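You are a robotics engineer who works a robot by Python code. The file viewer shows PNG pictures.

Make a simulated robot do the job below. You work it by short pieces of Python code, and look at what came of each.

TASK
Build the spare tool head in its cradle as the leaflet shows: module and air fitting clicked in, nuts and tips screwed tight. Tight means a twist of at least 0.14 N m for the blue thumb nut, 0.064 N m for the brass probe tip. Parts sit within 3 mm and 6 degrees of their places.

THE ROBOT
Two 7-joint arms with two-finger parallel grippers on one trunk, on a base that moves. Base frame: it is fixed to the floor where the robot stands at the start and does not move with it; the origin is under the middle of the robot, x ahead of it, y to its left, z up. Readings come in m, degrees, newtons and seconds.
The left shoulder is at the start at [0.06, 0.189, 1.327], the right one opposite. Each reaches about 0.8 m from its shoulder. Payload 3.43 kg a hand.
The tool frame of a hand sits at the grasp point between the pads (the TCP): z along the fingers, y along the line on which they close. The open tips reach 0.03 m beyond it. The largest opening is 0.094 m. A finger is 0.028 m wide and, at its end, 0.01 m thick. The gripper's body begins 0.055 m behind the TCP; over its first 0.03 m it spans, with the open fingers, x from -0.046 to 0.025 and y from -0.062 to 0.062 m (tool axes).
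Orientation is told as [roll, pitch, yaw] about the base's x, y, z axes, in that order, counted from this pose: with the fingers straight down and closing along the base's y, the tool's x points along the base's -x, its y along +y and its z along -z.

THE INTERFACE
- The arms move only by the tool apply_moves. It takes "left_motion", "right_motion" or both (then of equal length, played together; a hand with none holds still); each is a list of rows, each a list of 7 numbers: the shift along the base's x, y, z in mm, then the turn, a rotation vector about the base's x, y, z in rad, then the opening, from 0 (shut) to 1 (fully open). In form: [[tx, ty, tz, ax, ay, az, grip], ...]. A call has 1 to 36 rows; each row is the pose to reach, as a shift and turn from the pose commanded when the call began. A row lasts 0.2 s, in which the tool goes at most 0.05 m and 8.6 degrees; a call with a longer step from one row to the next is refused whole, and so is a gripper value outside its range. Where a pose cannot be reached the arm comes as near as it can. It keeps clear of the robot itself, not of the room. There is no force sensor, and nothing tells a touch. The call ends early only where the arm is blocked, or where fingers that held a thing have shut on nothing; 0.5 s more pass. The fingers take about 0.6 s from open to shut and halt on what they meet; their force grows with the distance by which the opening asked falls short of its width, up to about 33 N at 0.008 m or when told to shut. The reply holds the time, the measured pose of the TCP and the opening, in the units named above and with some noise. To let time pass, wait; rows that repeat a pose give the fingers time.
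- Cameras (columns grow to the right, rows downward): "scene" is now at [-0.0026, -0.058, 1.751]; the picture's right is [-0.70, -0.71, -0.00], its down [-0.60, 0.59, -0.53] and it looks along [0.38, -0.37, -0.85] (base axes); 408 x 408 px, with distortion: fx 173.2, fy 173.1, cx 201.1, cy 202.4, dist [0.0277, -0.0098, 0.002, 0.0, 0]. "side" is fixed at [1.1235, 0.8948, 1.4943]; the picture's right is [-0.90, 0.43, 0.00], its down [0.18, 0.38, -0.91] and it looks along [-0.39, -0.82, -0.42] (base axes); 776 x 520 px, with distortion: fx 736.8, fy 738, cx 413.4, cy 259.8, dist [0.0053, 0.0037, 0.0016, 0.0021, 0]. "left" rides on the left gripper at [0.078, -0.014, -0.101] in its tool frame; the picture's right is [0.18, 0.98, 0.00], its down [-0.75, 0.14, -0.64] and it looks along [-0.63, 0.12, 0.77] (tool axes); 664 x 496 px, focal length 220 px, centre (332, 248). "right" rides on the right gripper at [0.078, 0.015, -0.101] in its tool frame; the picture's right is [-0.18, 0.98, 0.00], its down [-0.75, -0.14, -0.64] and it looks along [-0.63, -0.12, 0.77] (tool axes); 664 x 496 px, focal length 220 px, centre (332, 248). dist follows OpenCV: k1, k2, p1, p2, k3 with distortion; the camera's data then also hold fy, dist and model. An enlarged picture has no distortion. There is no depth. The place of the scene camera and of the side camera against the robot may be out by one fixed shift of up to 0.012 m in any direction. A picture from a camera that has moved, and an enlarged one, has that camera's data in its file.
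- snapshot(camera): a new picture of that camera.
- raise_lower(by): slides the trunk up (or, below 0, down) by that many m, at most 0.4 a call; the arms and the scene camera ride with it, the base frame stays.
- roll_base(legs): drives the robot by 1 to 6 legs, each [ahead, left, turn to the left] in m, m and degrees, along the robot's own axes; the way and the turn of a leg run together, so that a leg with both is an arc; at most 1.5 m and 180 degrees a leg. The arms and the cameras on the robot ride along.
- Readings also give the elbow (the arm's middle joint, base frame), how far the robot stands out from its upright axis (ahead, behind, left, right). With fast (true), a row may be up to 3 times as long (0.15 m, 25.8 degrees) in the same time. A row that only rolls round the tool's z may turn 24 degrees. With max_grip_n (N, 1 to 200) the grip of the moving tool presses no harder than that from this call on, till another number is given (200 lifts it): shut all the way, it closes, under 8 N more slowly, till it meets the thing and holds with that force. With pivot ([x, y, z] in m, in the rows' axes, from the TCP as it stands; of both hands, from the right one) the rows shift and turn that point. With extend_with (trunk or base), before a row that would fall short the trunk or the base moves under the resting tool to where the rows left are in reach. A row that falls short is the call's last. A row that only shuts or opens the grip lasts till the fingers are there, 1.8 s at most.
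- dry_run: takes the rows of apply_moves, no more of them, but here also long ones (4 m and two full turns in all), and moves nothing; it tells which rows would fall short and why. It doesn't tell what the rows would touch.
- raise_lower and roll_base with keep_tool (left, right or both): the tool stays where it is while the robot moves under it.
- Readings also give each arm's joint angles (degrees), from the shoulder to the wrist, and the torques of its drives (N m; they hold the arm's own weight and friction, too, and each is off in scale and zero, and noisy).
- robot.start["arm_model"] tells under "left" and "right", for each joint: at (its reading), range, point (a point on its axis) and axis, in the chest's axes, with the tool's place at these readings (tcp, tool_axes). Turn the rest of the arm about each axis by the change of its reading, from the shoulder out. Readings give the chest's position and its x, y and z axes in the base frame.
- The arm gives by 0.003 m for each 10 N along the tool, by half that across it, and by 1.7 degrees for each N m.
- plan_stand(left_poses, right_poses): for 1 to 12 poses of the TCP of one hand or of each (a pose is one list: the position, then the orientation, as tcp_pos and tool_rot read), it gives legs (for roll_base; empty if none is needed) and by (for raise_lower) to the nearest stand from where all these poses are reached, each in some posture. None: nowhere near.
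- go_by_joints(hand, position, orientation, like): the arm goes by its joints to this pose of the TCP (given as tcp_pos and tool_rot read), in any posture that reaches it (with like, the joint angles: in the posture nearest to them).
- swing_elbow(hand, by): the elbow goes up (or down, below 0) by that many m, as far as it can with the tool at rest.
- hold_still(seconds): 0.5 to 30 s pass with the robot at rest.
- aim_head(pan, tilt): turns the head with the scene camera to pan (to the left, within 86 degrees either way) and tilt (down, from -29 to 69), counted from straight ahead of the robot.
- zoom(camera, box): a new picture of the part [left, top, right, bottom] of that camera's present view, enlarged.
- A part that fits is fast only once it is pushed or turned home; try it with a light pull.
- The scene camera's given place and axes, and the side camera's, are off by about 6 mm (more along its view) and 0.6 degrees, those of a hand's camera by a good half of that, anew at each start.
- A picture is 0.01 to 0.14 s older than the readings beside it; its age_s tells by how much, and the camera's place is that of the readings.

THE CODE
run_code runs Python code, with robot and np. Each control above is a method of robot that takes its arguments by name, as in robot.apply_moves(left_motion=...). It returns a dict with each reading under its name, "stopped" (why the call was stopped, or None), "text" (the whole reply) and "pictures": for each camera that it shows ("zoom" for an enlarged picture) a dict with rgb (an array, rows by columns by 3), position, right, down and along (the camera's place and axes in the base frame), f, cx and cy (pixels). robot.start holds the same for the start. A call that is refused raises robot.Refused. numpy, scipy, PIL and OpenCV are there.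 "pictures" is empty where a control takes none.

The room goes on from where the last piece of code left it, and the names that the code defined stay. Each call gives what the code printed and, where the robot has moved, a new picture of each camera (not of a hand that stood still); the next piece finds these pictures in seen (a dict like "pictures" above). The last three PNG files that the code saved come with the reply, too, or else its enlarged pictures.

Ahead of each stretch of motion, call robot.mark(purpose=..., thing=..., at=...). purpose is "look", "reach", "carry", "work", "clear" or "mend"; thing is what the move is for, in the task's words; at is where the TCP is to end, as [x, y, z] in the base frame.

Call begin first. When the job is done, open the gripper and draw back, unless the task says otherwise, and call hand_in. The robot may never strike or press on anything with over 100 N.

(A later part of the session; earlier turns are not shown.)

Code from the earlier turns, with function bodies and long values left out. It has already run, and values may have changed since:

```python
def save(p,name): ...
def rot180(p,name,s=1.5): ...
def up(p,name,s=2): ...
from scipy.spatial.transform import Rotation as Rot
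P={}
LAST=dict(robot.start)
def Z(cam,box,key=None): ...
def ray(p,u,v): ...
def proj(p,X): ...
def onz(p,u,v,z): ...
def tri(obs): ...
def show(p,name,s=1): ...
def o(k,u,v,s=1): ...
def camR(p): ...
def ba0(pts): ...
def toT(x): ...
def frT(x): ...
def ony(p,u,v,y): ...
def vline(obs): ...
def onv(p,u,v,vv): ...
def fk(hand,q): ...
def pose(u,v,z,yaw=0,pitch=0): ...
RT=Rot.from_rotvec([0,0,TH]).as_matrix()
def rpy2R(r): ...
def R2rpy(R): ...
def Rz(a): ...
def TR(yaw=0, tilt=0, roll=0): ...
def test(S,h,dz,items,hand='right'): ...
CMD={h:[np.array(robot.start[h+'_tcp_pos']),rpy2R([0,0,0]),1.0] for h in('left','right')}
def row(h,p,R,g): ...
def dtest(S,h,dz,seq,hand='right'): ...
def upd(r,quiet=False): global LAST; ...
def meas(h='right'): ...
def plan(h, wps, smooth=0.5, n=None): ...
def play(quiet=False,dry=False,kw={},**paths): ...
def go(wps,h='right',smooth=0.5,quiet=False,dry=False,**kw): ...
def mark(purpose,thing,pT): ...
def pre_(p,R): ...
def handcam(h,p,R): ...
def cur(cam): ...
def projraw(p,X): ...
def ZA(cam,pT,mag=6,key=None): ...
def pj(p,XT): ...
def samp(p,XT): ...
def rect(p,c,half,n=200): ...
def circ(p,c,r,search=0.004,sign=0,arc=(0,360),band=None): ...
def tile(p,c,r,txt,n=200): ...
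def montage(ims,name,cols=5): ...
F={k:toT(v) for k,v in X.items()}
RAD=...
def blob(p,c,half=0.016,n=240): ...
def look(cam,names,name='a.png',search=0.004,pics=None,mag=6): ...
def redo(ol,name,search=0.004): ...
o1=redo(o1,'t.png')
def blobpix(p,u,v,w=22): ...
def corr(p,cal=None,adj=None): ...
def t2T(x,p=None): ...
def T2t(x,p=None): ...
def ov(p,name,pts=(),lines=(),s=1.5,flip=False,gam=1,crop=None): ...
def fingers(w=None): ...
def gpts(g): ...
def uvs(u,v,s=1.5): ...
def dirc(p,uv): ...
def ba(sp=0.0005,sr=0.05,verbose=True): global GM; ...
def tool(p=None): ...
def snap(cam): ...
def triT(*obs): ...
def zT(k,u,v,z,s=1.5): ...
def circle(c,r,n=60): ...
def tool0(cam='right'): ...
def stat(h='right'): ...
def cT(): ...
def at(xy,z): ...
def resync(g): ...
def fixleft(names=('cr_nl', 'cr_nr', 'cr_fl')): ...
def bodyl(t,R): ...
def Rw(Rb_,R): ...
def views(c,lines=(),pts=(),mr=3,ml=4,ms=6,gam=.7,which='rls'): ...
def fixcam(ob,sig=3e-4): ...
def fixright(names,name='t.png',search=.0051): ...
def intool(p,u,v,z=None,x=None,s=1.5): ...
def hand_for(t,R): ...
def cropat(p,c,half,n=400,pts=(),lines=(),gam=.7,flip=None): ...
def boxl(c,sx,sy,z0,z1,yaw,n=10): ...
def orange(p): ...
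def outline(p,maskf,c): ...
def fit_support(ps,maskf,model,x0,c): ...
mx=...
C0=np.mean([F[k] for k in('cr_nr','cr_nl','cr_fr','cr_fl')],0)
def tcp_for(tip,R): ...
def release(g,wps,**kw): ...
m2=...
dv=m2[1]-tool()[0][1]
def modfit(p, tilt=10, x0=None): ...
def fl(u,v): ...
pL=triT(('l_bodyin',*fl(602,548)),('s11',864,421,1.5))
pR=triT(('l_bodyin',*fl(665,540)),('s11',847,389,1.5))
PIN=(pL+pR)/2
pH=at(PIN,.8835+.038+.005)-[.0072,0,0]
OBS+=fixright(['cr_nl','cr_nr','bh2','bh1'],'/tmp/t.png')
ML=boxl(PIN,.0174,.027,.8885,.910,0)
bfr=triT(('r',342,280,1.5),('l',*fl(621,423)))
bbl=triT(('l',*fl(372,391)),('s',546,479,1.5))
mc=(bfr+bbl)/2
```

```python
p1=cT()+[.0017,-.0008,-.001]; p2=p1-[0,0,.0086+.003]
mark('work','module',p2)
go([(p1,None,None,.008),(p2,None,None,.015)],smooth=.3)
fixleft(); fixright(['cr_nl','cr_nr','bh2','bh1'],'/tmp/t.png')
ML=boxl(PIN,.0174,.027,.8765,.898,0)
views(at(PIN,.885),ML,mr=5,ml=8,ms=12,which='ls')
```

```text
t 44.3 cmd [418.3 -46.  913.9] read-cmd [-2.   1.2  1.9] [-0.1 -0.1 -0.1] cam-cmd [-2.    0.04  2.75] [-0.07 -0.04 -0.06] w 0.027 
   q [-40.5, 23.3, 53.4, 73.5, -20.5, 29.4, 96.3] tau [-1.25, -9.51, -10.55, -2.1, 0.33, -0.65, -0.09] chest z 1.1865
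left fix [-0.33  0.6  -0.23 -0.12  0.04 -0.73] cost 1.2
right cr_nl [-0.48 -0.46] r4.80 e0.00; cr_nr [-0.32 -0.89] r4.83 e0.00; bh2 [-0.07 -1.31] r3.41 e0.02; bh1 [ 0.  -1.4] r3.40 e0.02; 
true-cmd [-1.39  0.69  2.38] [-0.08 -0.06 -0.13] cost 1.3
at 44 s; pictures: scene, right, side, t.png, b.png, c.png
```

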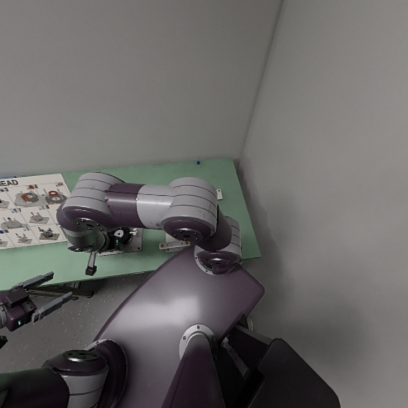

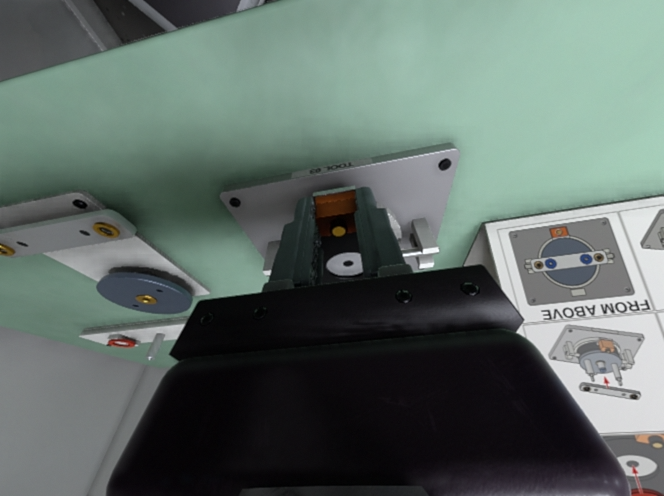

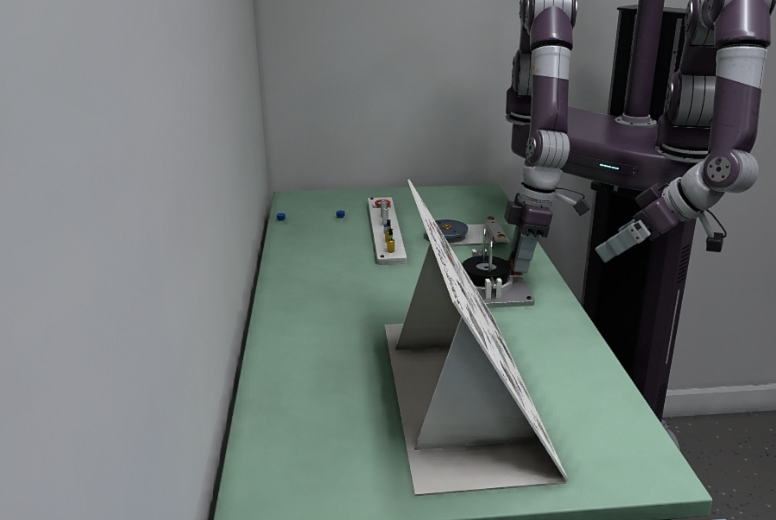

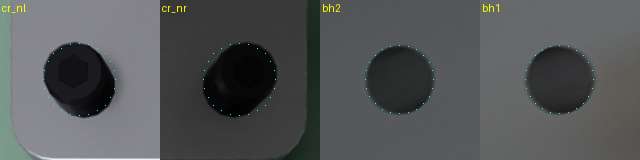

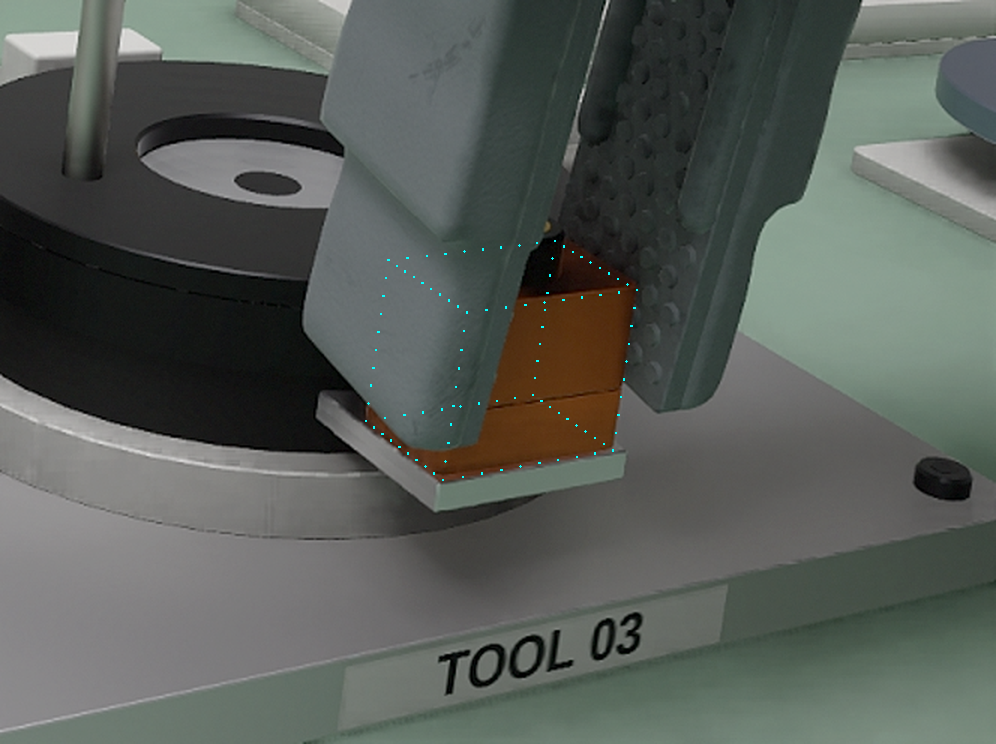

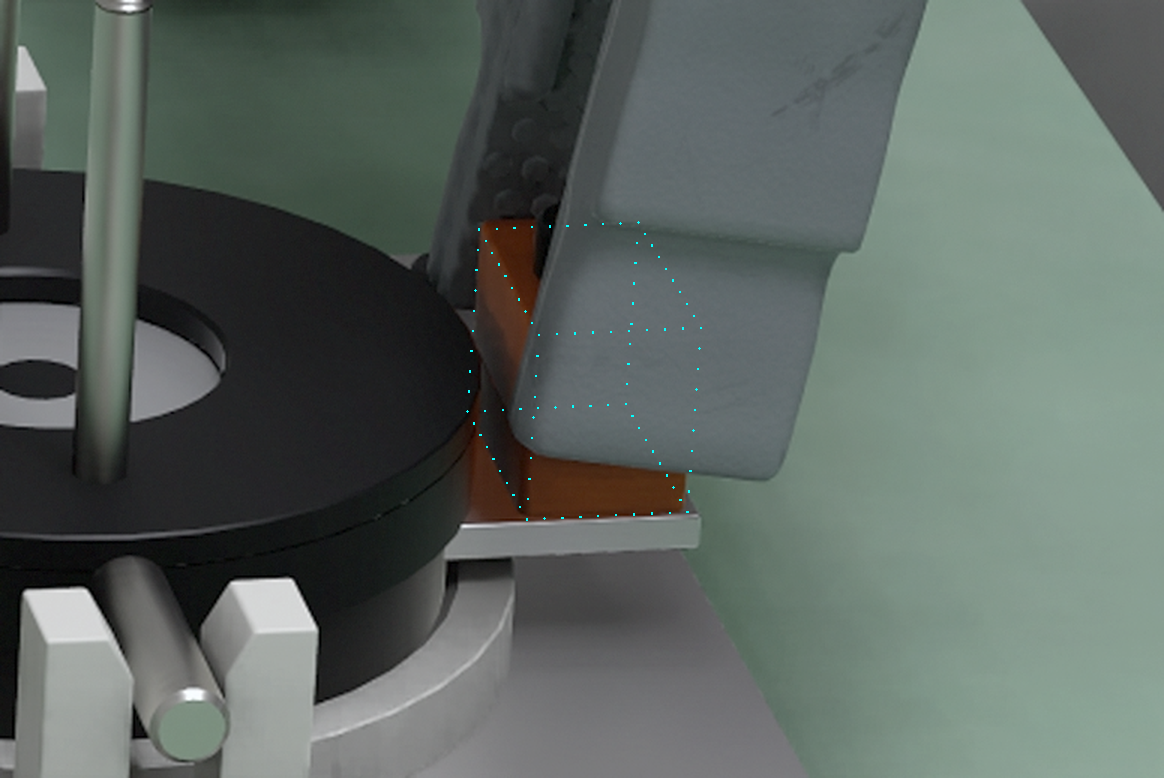

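```python
pN_=cT()+[0,0,.003]
def pair(c,hl=130,hs=190,n=450,lines=(),pts=(),ml=8,ms=10):
    return [cropat(ZA('left',c,ml),c,hl,n,pts,lines),cropat(ZA('side',c,ms),c,hs,n,pts,lines)]
mark('work','module',pN_-[0,0,.006])
go([(pN_-[0,0,.006],None,None,.015)],smooth=.2); fixleft(); fixright(['cr_nl','cr_nr','bh2','bh1'],'/tmp/t.png'); ims=pair(at(PIN,.885),lines=ML+bodyl(at(C0,.860),Rz(0)))
mark('work','module',pN_+[0,0,.002])
go([(pN_+[0,0,.002],None,None,.015)],smooth=.2); fixleft(); fixright(['cr_nl','cr_nr','bh2','bh1'],'/tmp/t.png'); ims+=pair(at(PIN,.885),lines=ML+bodyl(at(C0,.860),Rz(0)))
montage(ims,'a.png',2)
```

```text
t 44.9 cmd [418.3 -46.  910.9] read-cmd [-2.1  1.1  4.8] [ 0.2 -0.1 -0.1] cam-cmd [-1.44  0.11  5.22] [ 0.11 -0.11 -0.09] w 0.027 
   q [-40.4, 23.3, 53.5, 73.5, -20.6, 29.1, 96.4] tau [-1.2, -5.56, -6.46, -1.1, 0.2, -0.45, 0.04] chest z 1.1868
left fix [ 0.46 -0.15  0.51  0.42  0.74  0.35] cost 1.3
right cr_nl [-0.09 -0.51] r4.79 e0.00; cr_nr [ 0.07 -0.49] r4.81 e0.00; bh2 [ 0.29 -0.75] r3.41 e0.02; bh1 [ 0.36 -0.86] r3.40 e0.02; 
true-cmd [-1.46  0.54  5.23] [ 0.15 -0.12 -0.13] cost 0.6
t 45.9 cmd [418.3 -46.  918.9] read-cmd [-1.8  0.9 -3. ] [-0.1  0.2  0.1] cam-cmd [-1.05 -0.13 -3.57] [0.07 0.25 0.06] w 0.027 
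   q [-40.3, 22.9, 53.5, 74.0, -20.1, 29.0, 95.6] tau [-0.14, -12.89, -14.26, -3.09, -0.09, 0.15, 0.03] chest z 1.1858
left fix [ 0.49 -0.79  0.05  0.33  0.64 -0.63] cost 1.6
right cr_nl [-0.64 -0.9 ] r4.75 e0.00; cr_nr [-0.59  0.25] r4.76 e0.00; bh2 [-0.49  1.43] r3.37 e0.01; bh1 [-0.47  2.12] r3.36 e0.02; 
true-cmd [-1.16  0.33 -2.54] [0.04 0.24 0.01] cost 1.1
at 46 s; pictures: scene, side, t.png, a.png
```

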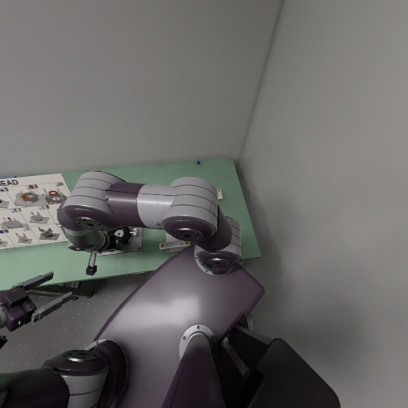

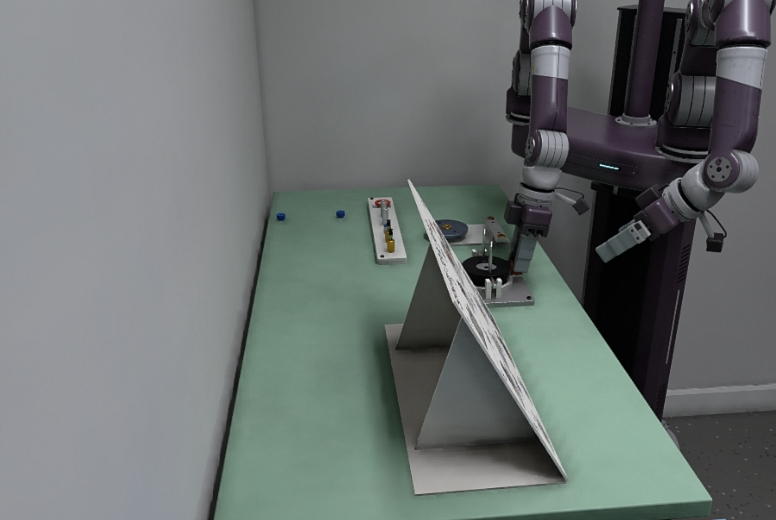

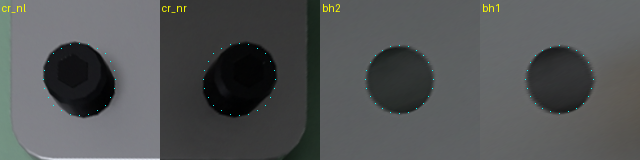

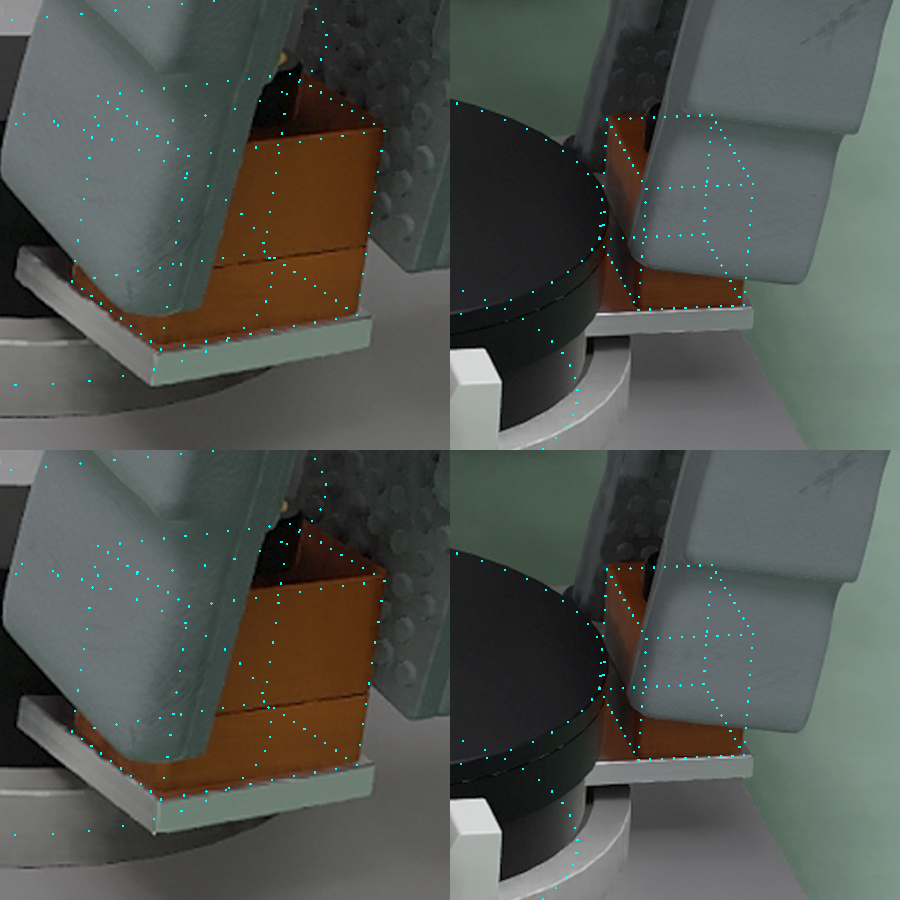

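```python
mark('clear','module',at(pN_,.965))
play(right=[(frT(pN_),CMD['right'][1],.29)],quiet=True) if False else None
CMD0=list(CMD['right'])
pa=[(frT(pN_),CMD0[1],.42),(frT(pN_),CMD0[1],.42)]; CMD['right']=[frT(pN_),CMD0[1],.42]; pa+=plan('right',[(at(pN_,.965)+[-.003,0,0],None,.5,.12)],.4); CMD['right']=CMD0
play(right=pa); fixleft()
def red(p):
    a=p['rgb'].astype(float); return (a[...,0]>1.7*a[...,1])&(a[...,0]>30)
def cyl(c,r,z0,z1,n=48): return [circle([c[0],c[1],z0],r,n),circle([c[0],c[1],z1],r,n)]
ZA('side',F['ring'],12,'s_ring');ZA('left',F['ring'],10,'l_ring')
ps=[P['r4_ring'],P['r2_ring'],[x[1] for x in o1 if x[0]=='ring'][0],P['R2'],P['l_ring']]
rx=fit_support(ps,red,lambda x:np.concatenate(cyl(x[:2],*x[2:])),[.651,-.466,.0188,.869,.873],F['ring'])
montage([cropat(p,at(rx,.871),h,330,lines=cyl(rx[:2],*rx[2:],n=24)) for p,h in zip(ps+[P['s_ring']],(200,100,90,50,70,150))],'a.png',3)
dc=(F['dh1']+F['dh2'])/2
montage(pair(dc,60,110,500,lines=cyl(dc,.0105,dc[2],dc[2]+.0015,16),ml=12,ms=14),'b.png',2)
```

```text
t 47.8 cmd [415.3 -46.  965. ] read-cmd [-2.  -1.4 -2.1] [-0.1  0.4  0.1] cam-cmd [-1.31 -0.35 -2.15] [0.04 0.37 0.09] w 0.0459 
   q [-40.6, 16.5, 50.7, 78.0, -17.3, 34.0, 92.6] tau [-0.47, -11.73, -13.72, -3.11, -0.12, 0.08, -0.01] chest z 1.186
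left fix [ 0.43 -0.68 -0.07  0.45  0.63 -0.62] cost 1.4
fit [ 0.6498 -0.4654  0.019   0.8718  0.8751] rms px 0.81
at 48 s; pictures: scene, right, side, a.png, b.png
```

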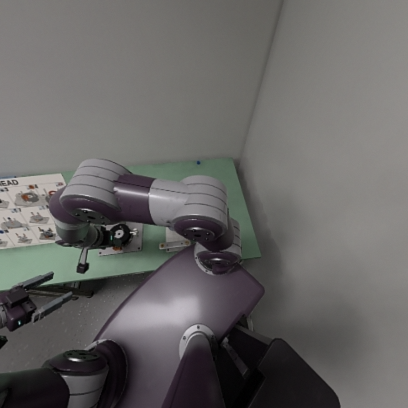

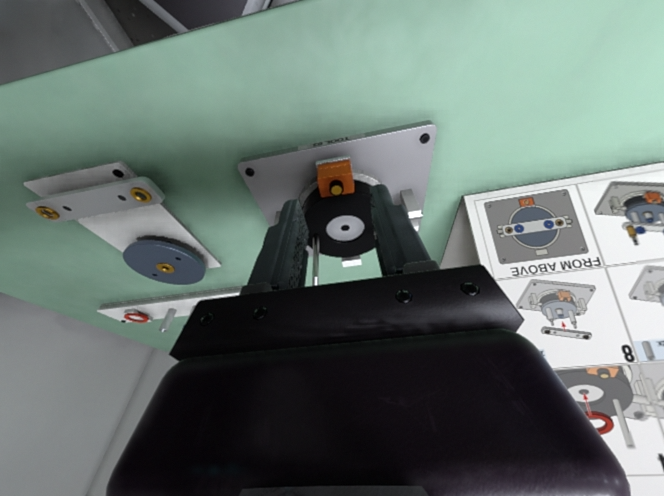

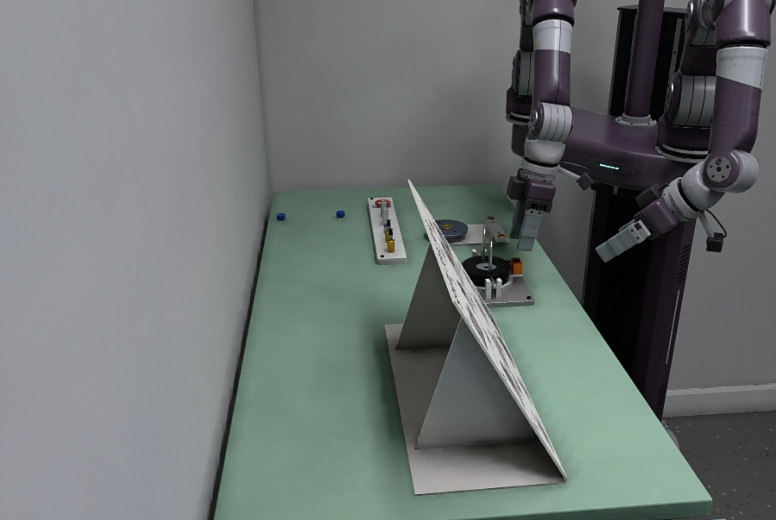

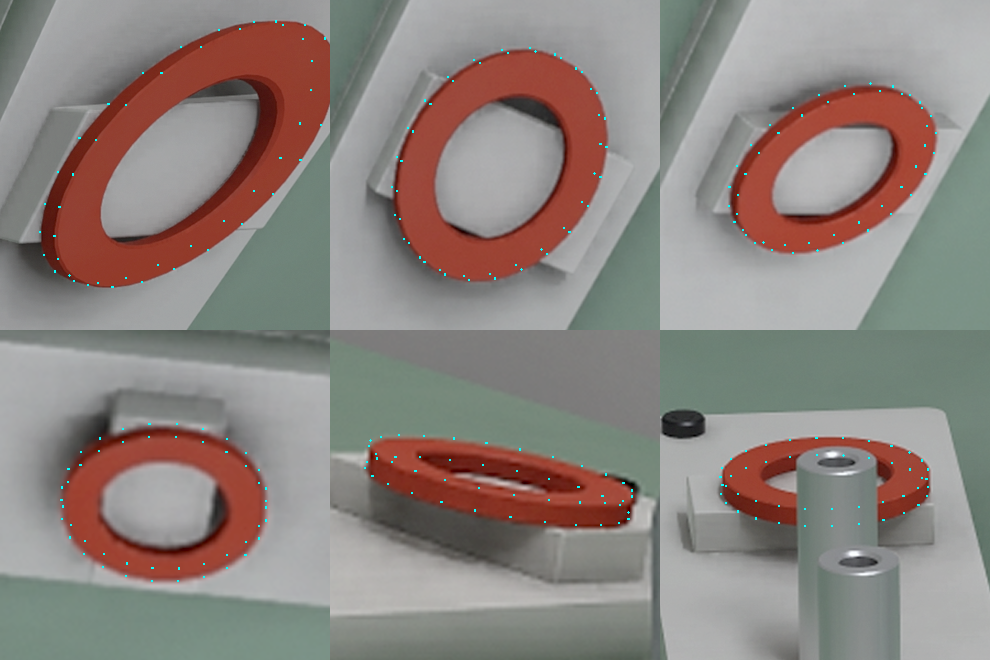

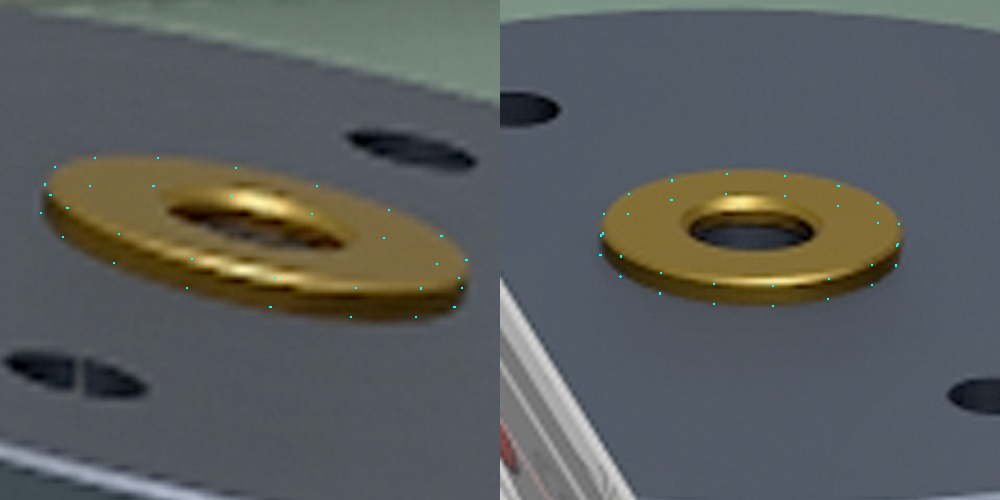

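```python
OBS+=fixright(['cr_nl','cr_nr','bh2','bh1'],'/tmp/t.png')
F['bc']=at(C0,.8890);RAD['bc']=(.0049,1); OBS+=look('right',['bc'],'/tmp/t.png')+look('side',['bc'],'/tmp/t.png'); ZA('right',F['bc'],5,'r_rec')
ob=OBS[-2:]+look('left',['bc'],'/tmp/t.png'); x,e=tri([(corr(p),*uv) for _,p,uv in ob]); F['bc']=toT(x); print(F['bc'],e)
pRg=at(rx,.9045); mark('reach','red seal ring',pRg)
go([([.44,-.15,.965],TR(0,7),None,.2),(at(rx,.955),TR(0),.57,.22),(pRg,None,None,.09)])
OBS+=fixright(['sp1','sp2','rack_r'],'t.png'); fixleft()
views(at(rx,.875),cyl(rx[:2],*rx[2:]),fingers(),mr=3.5,which='r')
montage(pair(at(rx,.878),90,170,500,pts=fingers(),ml=10,ms=10),'b.png',2)
print(T2t(at(rx,rx[4]))*1000)
```

```text
right cr_nl [-1.41 -0.5 ] r4.60 e0.00; cr_nr [-1.52  0.77] r4.59 e0.00; bh2 [-1.51  1.99] r3.37 e0.02; bh1 [-1.55  2.7 ] r3.35 e0.02; 
true-cmd [-0.69 -0.3  -0.64] [-0.01  0.34  0.09] cost 1.5
right bc [-0.27  0.18] r4.85 e0.02; 
side bc [-0.44  0.14] r4.80 e0.09; 
left bc [-0.4   0.18] r4.89 e0.06; 
[ 0.483  -0.0458  0.889 ] [0.06, 0.03, 0.04]
t 52.3 cmd [ 649.8 -465.4  904.5] read-cmd [-1.1 -0.4 -1. ] [-0.1  0.1  0.1] cam-cmd [-0.38  0.24 -0.72] [0.06 0.3  0.2 ] w 0.0518 
   q [44.0, 23.8, 46.8, 89.6, -0.1, 20.0, -6.3] tau [-0.44, -11.31, -12.28, -2.04, -0.03, -0.03, 0.02] chest z 1.1873
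right sp1 [-0.63  0.55] r3.29 e0.03; sp2 [-0.8  0.4] r3.34 e0.02; rack_r [-11.01 -13.89] r8.05 e0.00; 
true-cmd [ 12.93   5.89 -10.28] [ 2.03 -0.68  4.33] cost 280.0
left fix [-0.06  0.17  0.6  -0.08  0.6  -0.37] cost 1.0
[13.5873 -5.5562 18.7297]
at 52 s; pictures: scene, right, side, t.png, a.png, b.png
```

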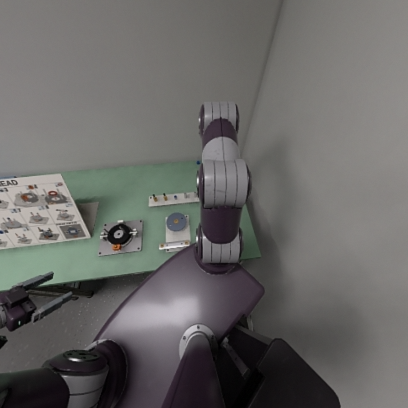

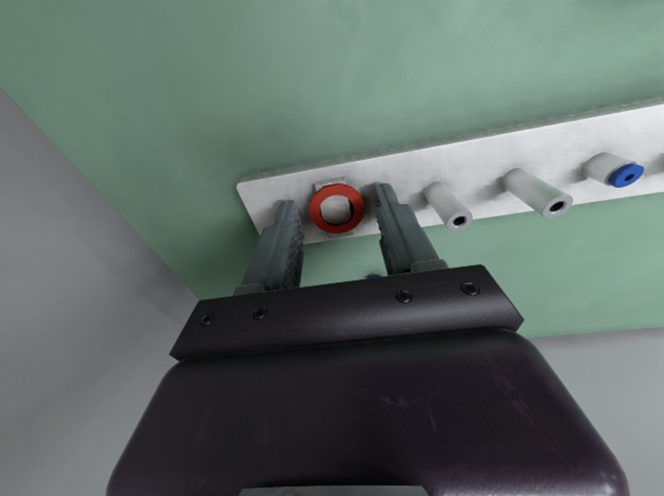

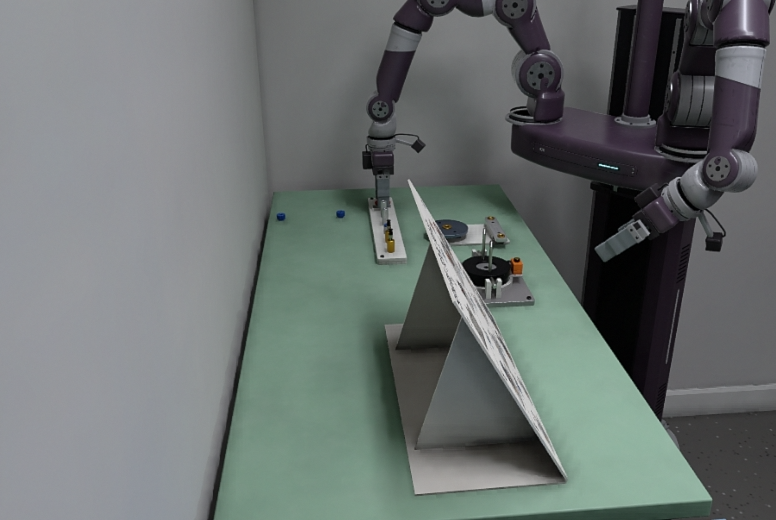

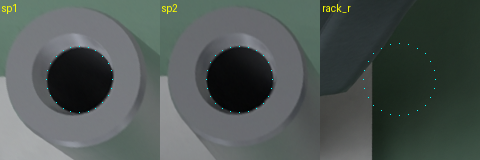

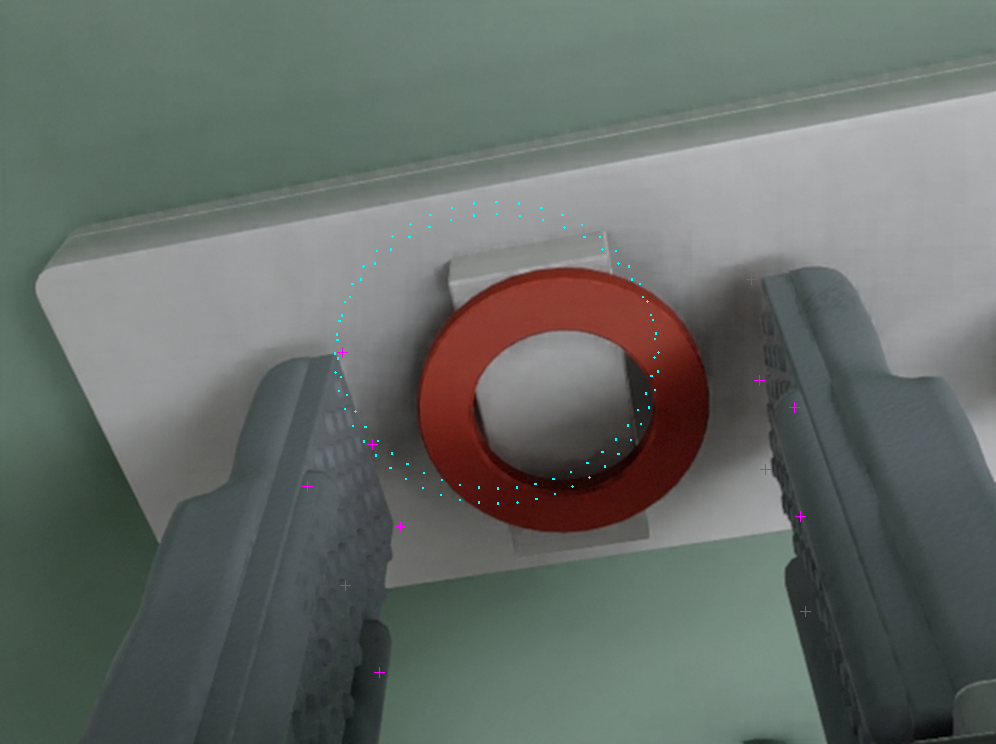

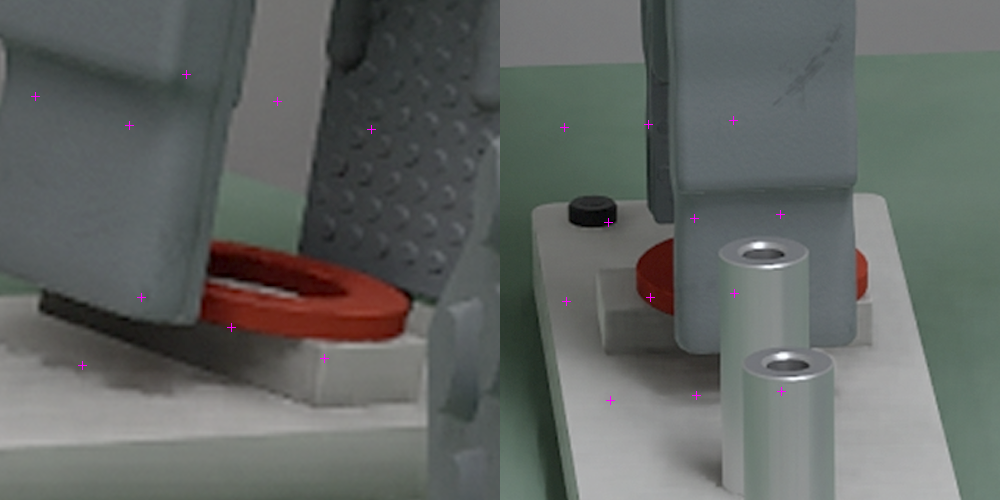

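```python
OBS.pop(); fixcam(OBS[-2:])
r2=fit_support([P['r']],red,lambda x:np.concatenate(cyl(x[:2],.019,x[2]-.0033,x[2])),[.650,-.4654,.875],at(rx,.875))
print(T2t(at(rx,rx[4]))*1000,T2t(r2)*1000)
def flines(w=None,p=None):
    w=LAST['right_grip_width'] if w is None else w; L=[]
    for s in(-1,1):
        y=s*(w/2+.001); L+=[t2T(np.linspace([-.014,y,.03],[.014,y,.03],12),p)]+[t2T(np.linspace([x,y,.03],[x,y,.01],8),p) for x in(-.014,.014)]
    return L
montage(pair(at(rx,.878),90,170,500,lines=flines()+cyl(rx[:2],*rx[2:],n=24),ml=10,ms=10),'b.png',2)
ZA('right',F['fit'],4,'r19_fit');
```

```text
true-cmd [ 0.55 -0.1  -0.76] [-0.    0.29  0.26] cost 1.4
fit [ 0.65   -0.4656  0.875 ] rms px 0.64
[ 0.4095  0.103  28.6145] [ 0.2319 -0.0379 28.7849]
at 52 s; pictures: b.png
```

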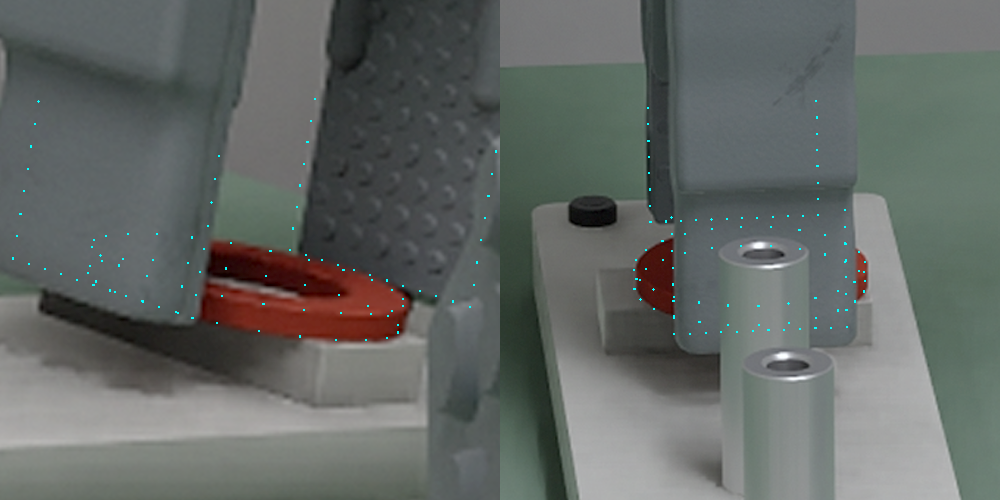

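```python
go([(cT()+[0,0,-.0011],TR(0,.25),.46,.01)],smooth=.1,quiet=True)
play(right=[(*CMD['right'][:2],0.0)],kw=dict(max_grip_n=14))
def ringtool():
    p=ZA('right',t2T([0,0,.028]),4,'r'); t,R=tool(p)
    c,r,e=circ(p,t2T([0,0,.0276]),.0120,.0015,0,(0,360)); return T2t(c),r,e
print(ringtool())
assert .035<LAST['right_grip_width']<.040
pRh=at(F['bc'],.8922+.03+.005); mark('carry','red seal ring',pRh-[0,0,.005])
go([(cT()+[0,0,.06],None,None,.1),(at(pRh,1.005)+[.01,-.035,0],TR(-66,.1),None,.2),(at(pRh,1.0),None,None,.12),(pRh,None,None,.08)])
fixleft(); fixright(['cr_nl','cr_fl'],'t.png'); print(ringtool())
views(at(F['bc'],.895),cyl(F['bc'],.0195,.889,.8922),mr=3.5,ml=8,ms=10)
```

```text
t 53.6 cmd [ 649.8 -465.4  903.4] read-cmd [-1.2 -1.5 -0.4] [-0.2  0.   0.2] cam-cmd [-1.01 -1.63 -1.06] [-0.17  0.18  0.22] w 0.0374 
   q [44.0, 23.7, 47.0, 89.7, -0.5, 19.3, -5.9] tau [-0.82, -10.03, -11.54, -2.2, -0.01, 0.0, 0.04] chest z 1.1873
(array([ 0.0004, -0.0001,  0.0276]), np.float64(0.01192326853872038), 0.08073701444049741)
t 59.2 cmd [483.  -45.8 927.2] read-cmd [-0.2  0.2  0.5] [0.1 0.2 0.2] cam-cmd [-0.96 -0.62 -0.39] [0.09 0.34 0.2 ] w 0.0374 
   q [-26.8, 33.0, 36.6, 78.0, 0.4, 32.4, 130.1] tau [-0.1, -13.31, -13.75, -3.2, -0.02, 0.0, -0.05] chest z 1.1878
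left fix [-0.07 -0.4  -0.49  0.49 -0.53 -0.67] cost 1.4
right cr_nl [-0.43 -0.98] r4.28 e0.00; cr_fl [-0.55 -0.87] r4.54 e0.00; 
true-cmd [-0.57  0.28 -0.27] [0.1  0.33 0.15] cost 0.7
(array([ 0.0003, -0.    ,  0.0276]), np.float64(0.011909844272209324), 0.045525982040980906)
at 59 s; pictures: scene, right, side, a.png, b.png, c.png
```

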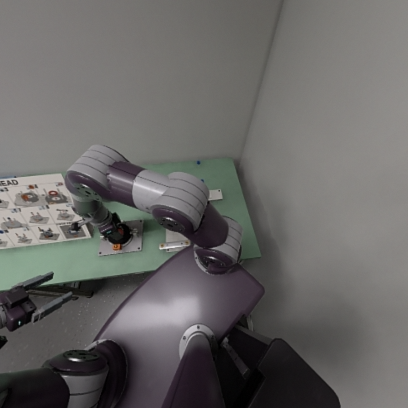

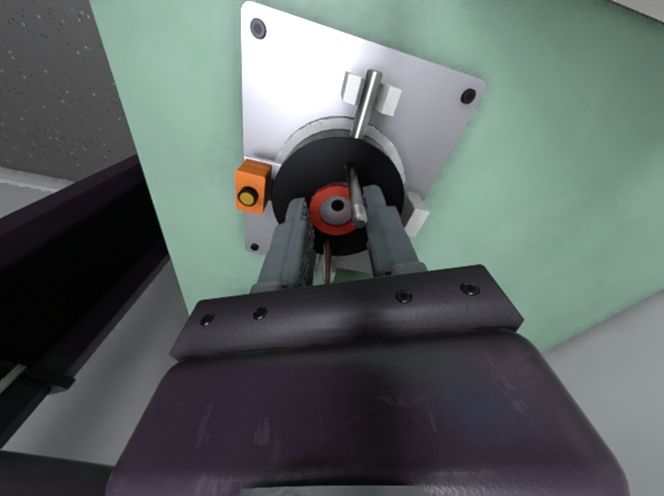

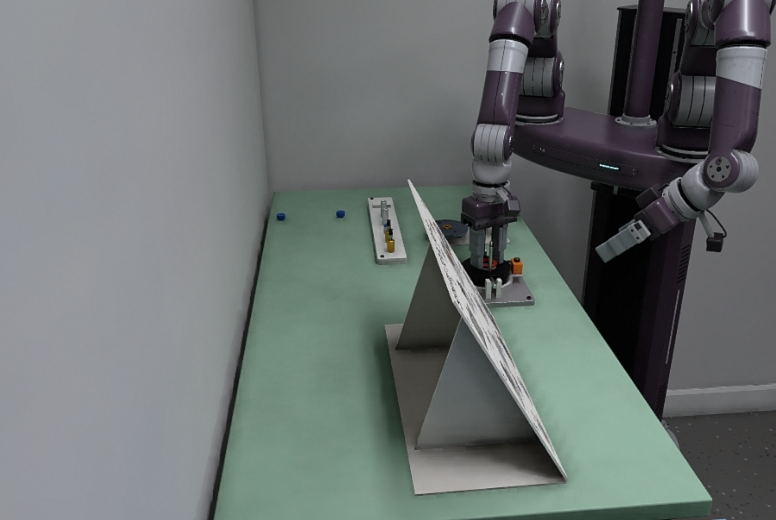

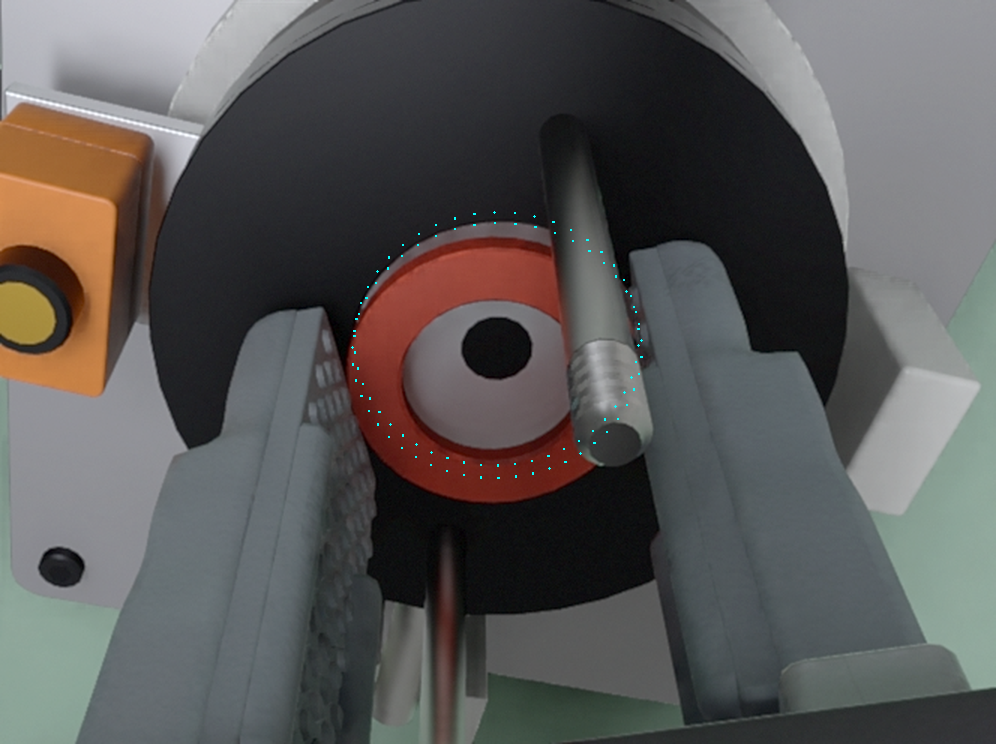

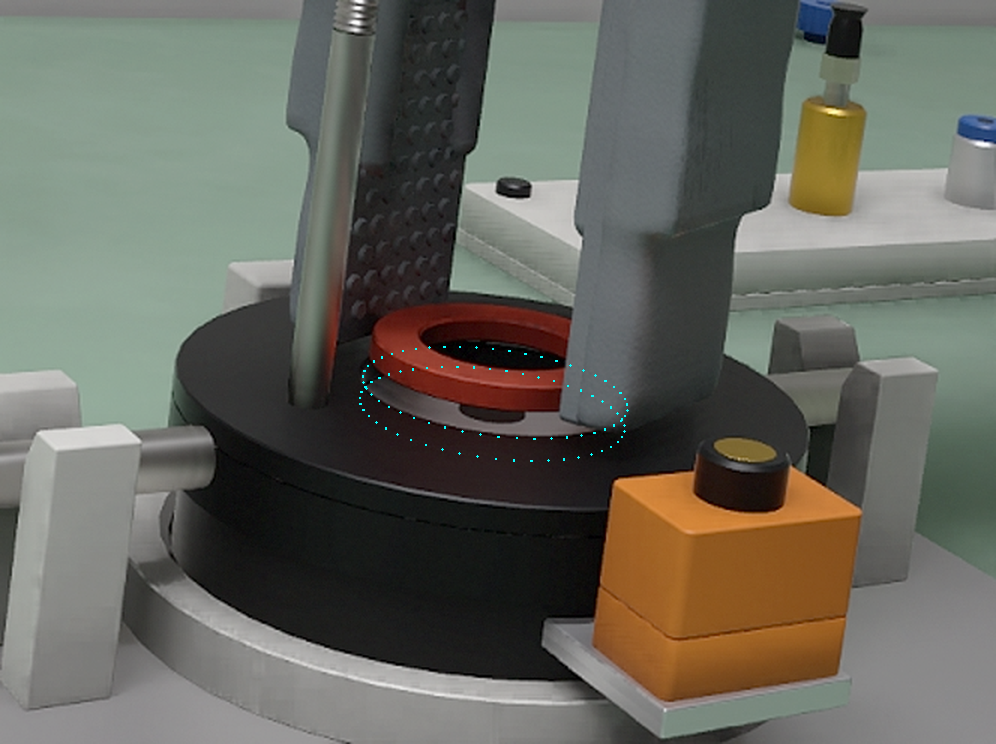

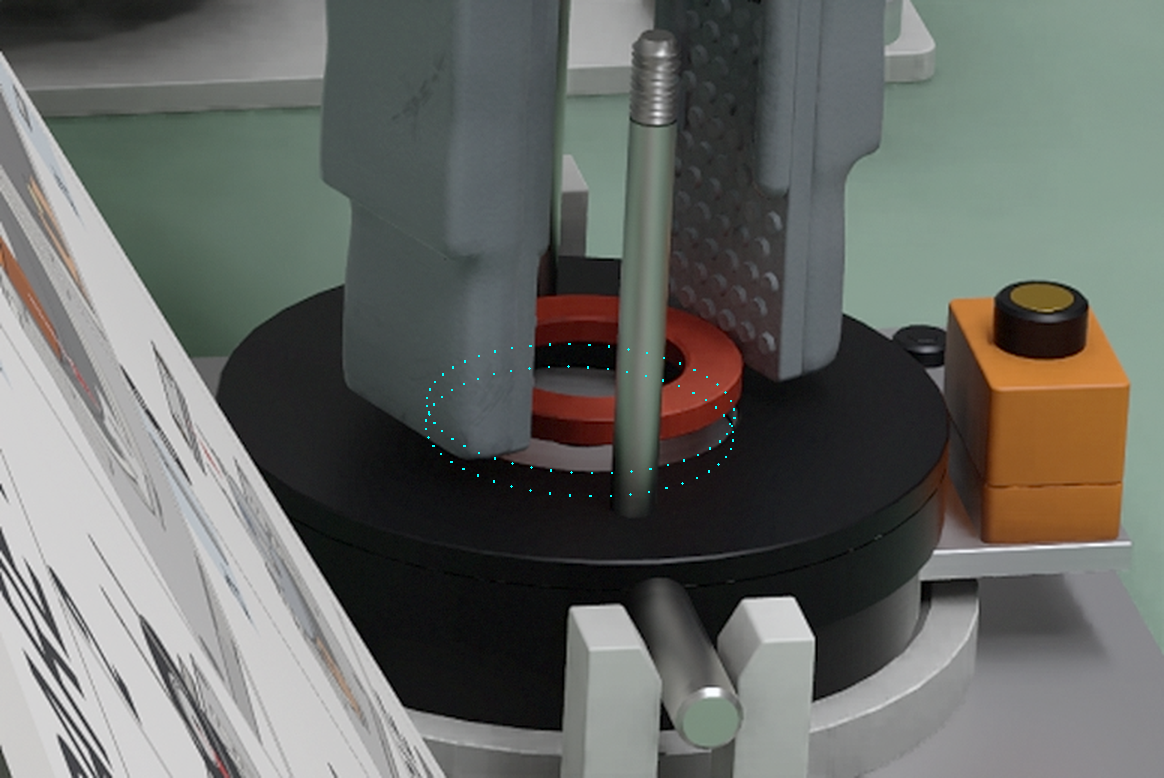

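```python
OBS+=fixright(['cr_nl','cr_fl','bc'],'/tmp/t.png',.002)
def tricirc(ps,c,r,sign=0,search=.0015,arcs=None,band=None):
    ob=[]
    for i,p in enumerate(ps):
        cc,rr,e=circ(p,c,r,search,sign,arcs[i] if arcs else (0,360),band); ob.append((corr(p),*pj(p,cc))); print('  ',p['cam'],(cc*1000).round(2),round(rr*1000,2),round(e,2))
    x,e=tri(ob); x=toT(x); print((x*1000).round(2),e); return x
g=t2T(ringtool()[0]); print(g*1000)
rc=tricirc([P['r'],P['l'],P['s']],g,.0119,arcs=[(0,360),(-10,190),(60,260)])
print(F['bc']*1000)
```

```text
right cr_nl [-0.42 -1.01] r4.39 e0.00; cr_fl [-0.57 -0.85] r4.52 e0.00; bc [-0.46 -0.73] r4.89 e0.02; 
true-cmd [-0.54  0.29 -0.12] [0.08 0.37 0.14] cost 1.3
[482.1846 -45.2581 899.4847]
   right [482.19 -45.26 899.48] 11.91 0.06
   left [482.55 -45.14 899.48] 11.6 0.16
   side [481.95 -44.81 899.48] 11.7 0.12
[482.08 -44.95 899.61] [0.22, 0.1, 0.22]
[483.0109 -45.8217 889.04  ]
at 59 s; pictures: t.png
```

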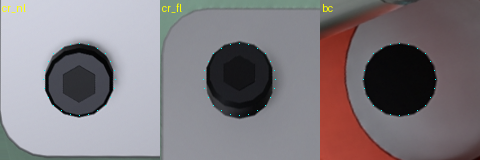

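```python
p1=cT()+[.00085,-.00065,-.002];p2=p1-[0,0,.0026]
mark('carry','red seal ring',p2); go([(p1,None,None,.01),(p2,None,None,.01)],smooth=.2)
mark('clear','red seal ring',at(p2,1.0)); play(right=[(*CMD['right'][:2],.46)],quiet=True); fixleft()
views(at(F['bc'],.895),[circle(at(F['bc'],.8923),.0195)],mr=3.5,ml=8,ms=10,which='rl')
```

```text
t 60.3 cmd [483.9 -46.5 922.6] read-cmd [-1.5 -0.4  0.4] [-0.   0.3  0.2] cam-cmd [-2.56 -0.67  0.02] [-0.01  0.42  0.15] w 0.0374 
   q [-26.7, 33.6, 36.7, 77.8, 0.5, 32.1, 129.9] tau [-0.46, -11.1, -12.38, -3.23, 0.08, -0.38, -0.06] chest z 1.1879
time_s: 61.1
left_tcp_pos: [0.2869, -0.0047, 1.0003]
left_tool_rot: [-0.3, -45.2, -60.7]
left_grip_width: 0.094
left_joint angles: [35.4, 17.4, 42.8, 99.7, 50.6, 56.0, -157.8]
left_joint torques: [-0.78, -11.69, -5.77, -3.44, 0.15, 1.09, 0.02]
left_elbow: [0.1412, 0.0185, 1.3864]
right_tcp_pos: [0.4414, -0.2018, 0.9226]
right_tool_rot: [0.0, -0.3, -84.7]
right_grip_width: 0.0502
right_joint angles: [-27.0, 33.5, 36.7, 77.9, -0.4, 32.0, 130.8]
right_joint torques: [-0.48, -13.12, -13.68, -3.22, -0.07, -0.07, 0.01]
right_elbow: [0.3201, -0.3276, 1.34]
right joints allow a turn about the tool's z of: [40.0, -300.0]
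trunk travel left (down, up): [-0.759, 0.231]
robot x, y, heading: [0.0293, -0.3431, 18.8]
stands out: [0.491, 0.23, 0.434, 0.276]
chest position: [0.0294, -0.3424, 1.1877]
chest axes: [[0.9464, 0.3229, -0.0016], [-0.3229, 0.9464, -0.001], [0.0012, 0.0015, 1.0]]
head pan, tilt: [-44.4, 57.7]
stopped in row 1 (right hand): the arm was blocked; the commanded pose is now the measured one
STOPPED stopped in row 1 (right hand): the arm was blocked; the commanded pose is now the measured one
left fix [-0.05 -0.41 -0.52  0.46 -0.55 -0.65] cost 1.5
at 61 s; pictures: scene, right, side, a.png, b.png
```

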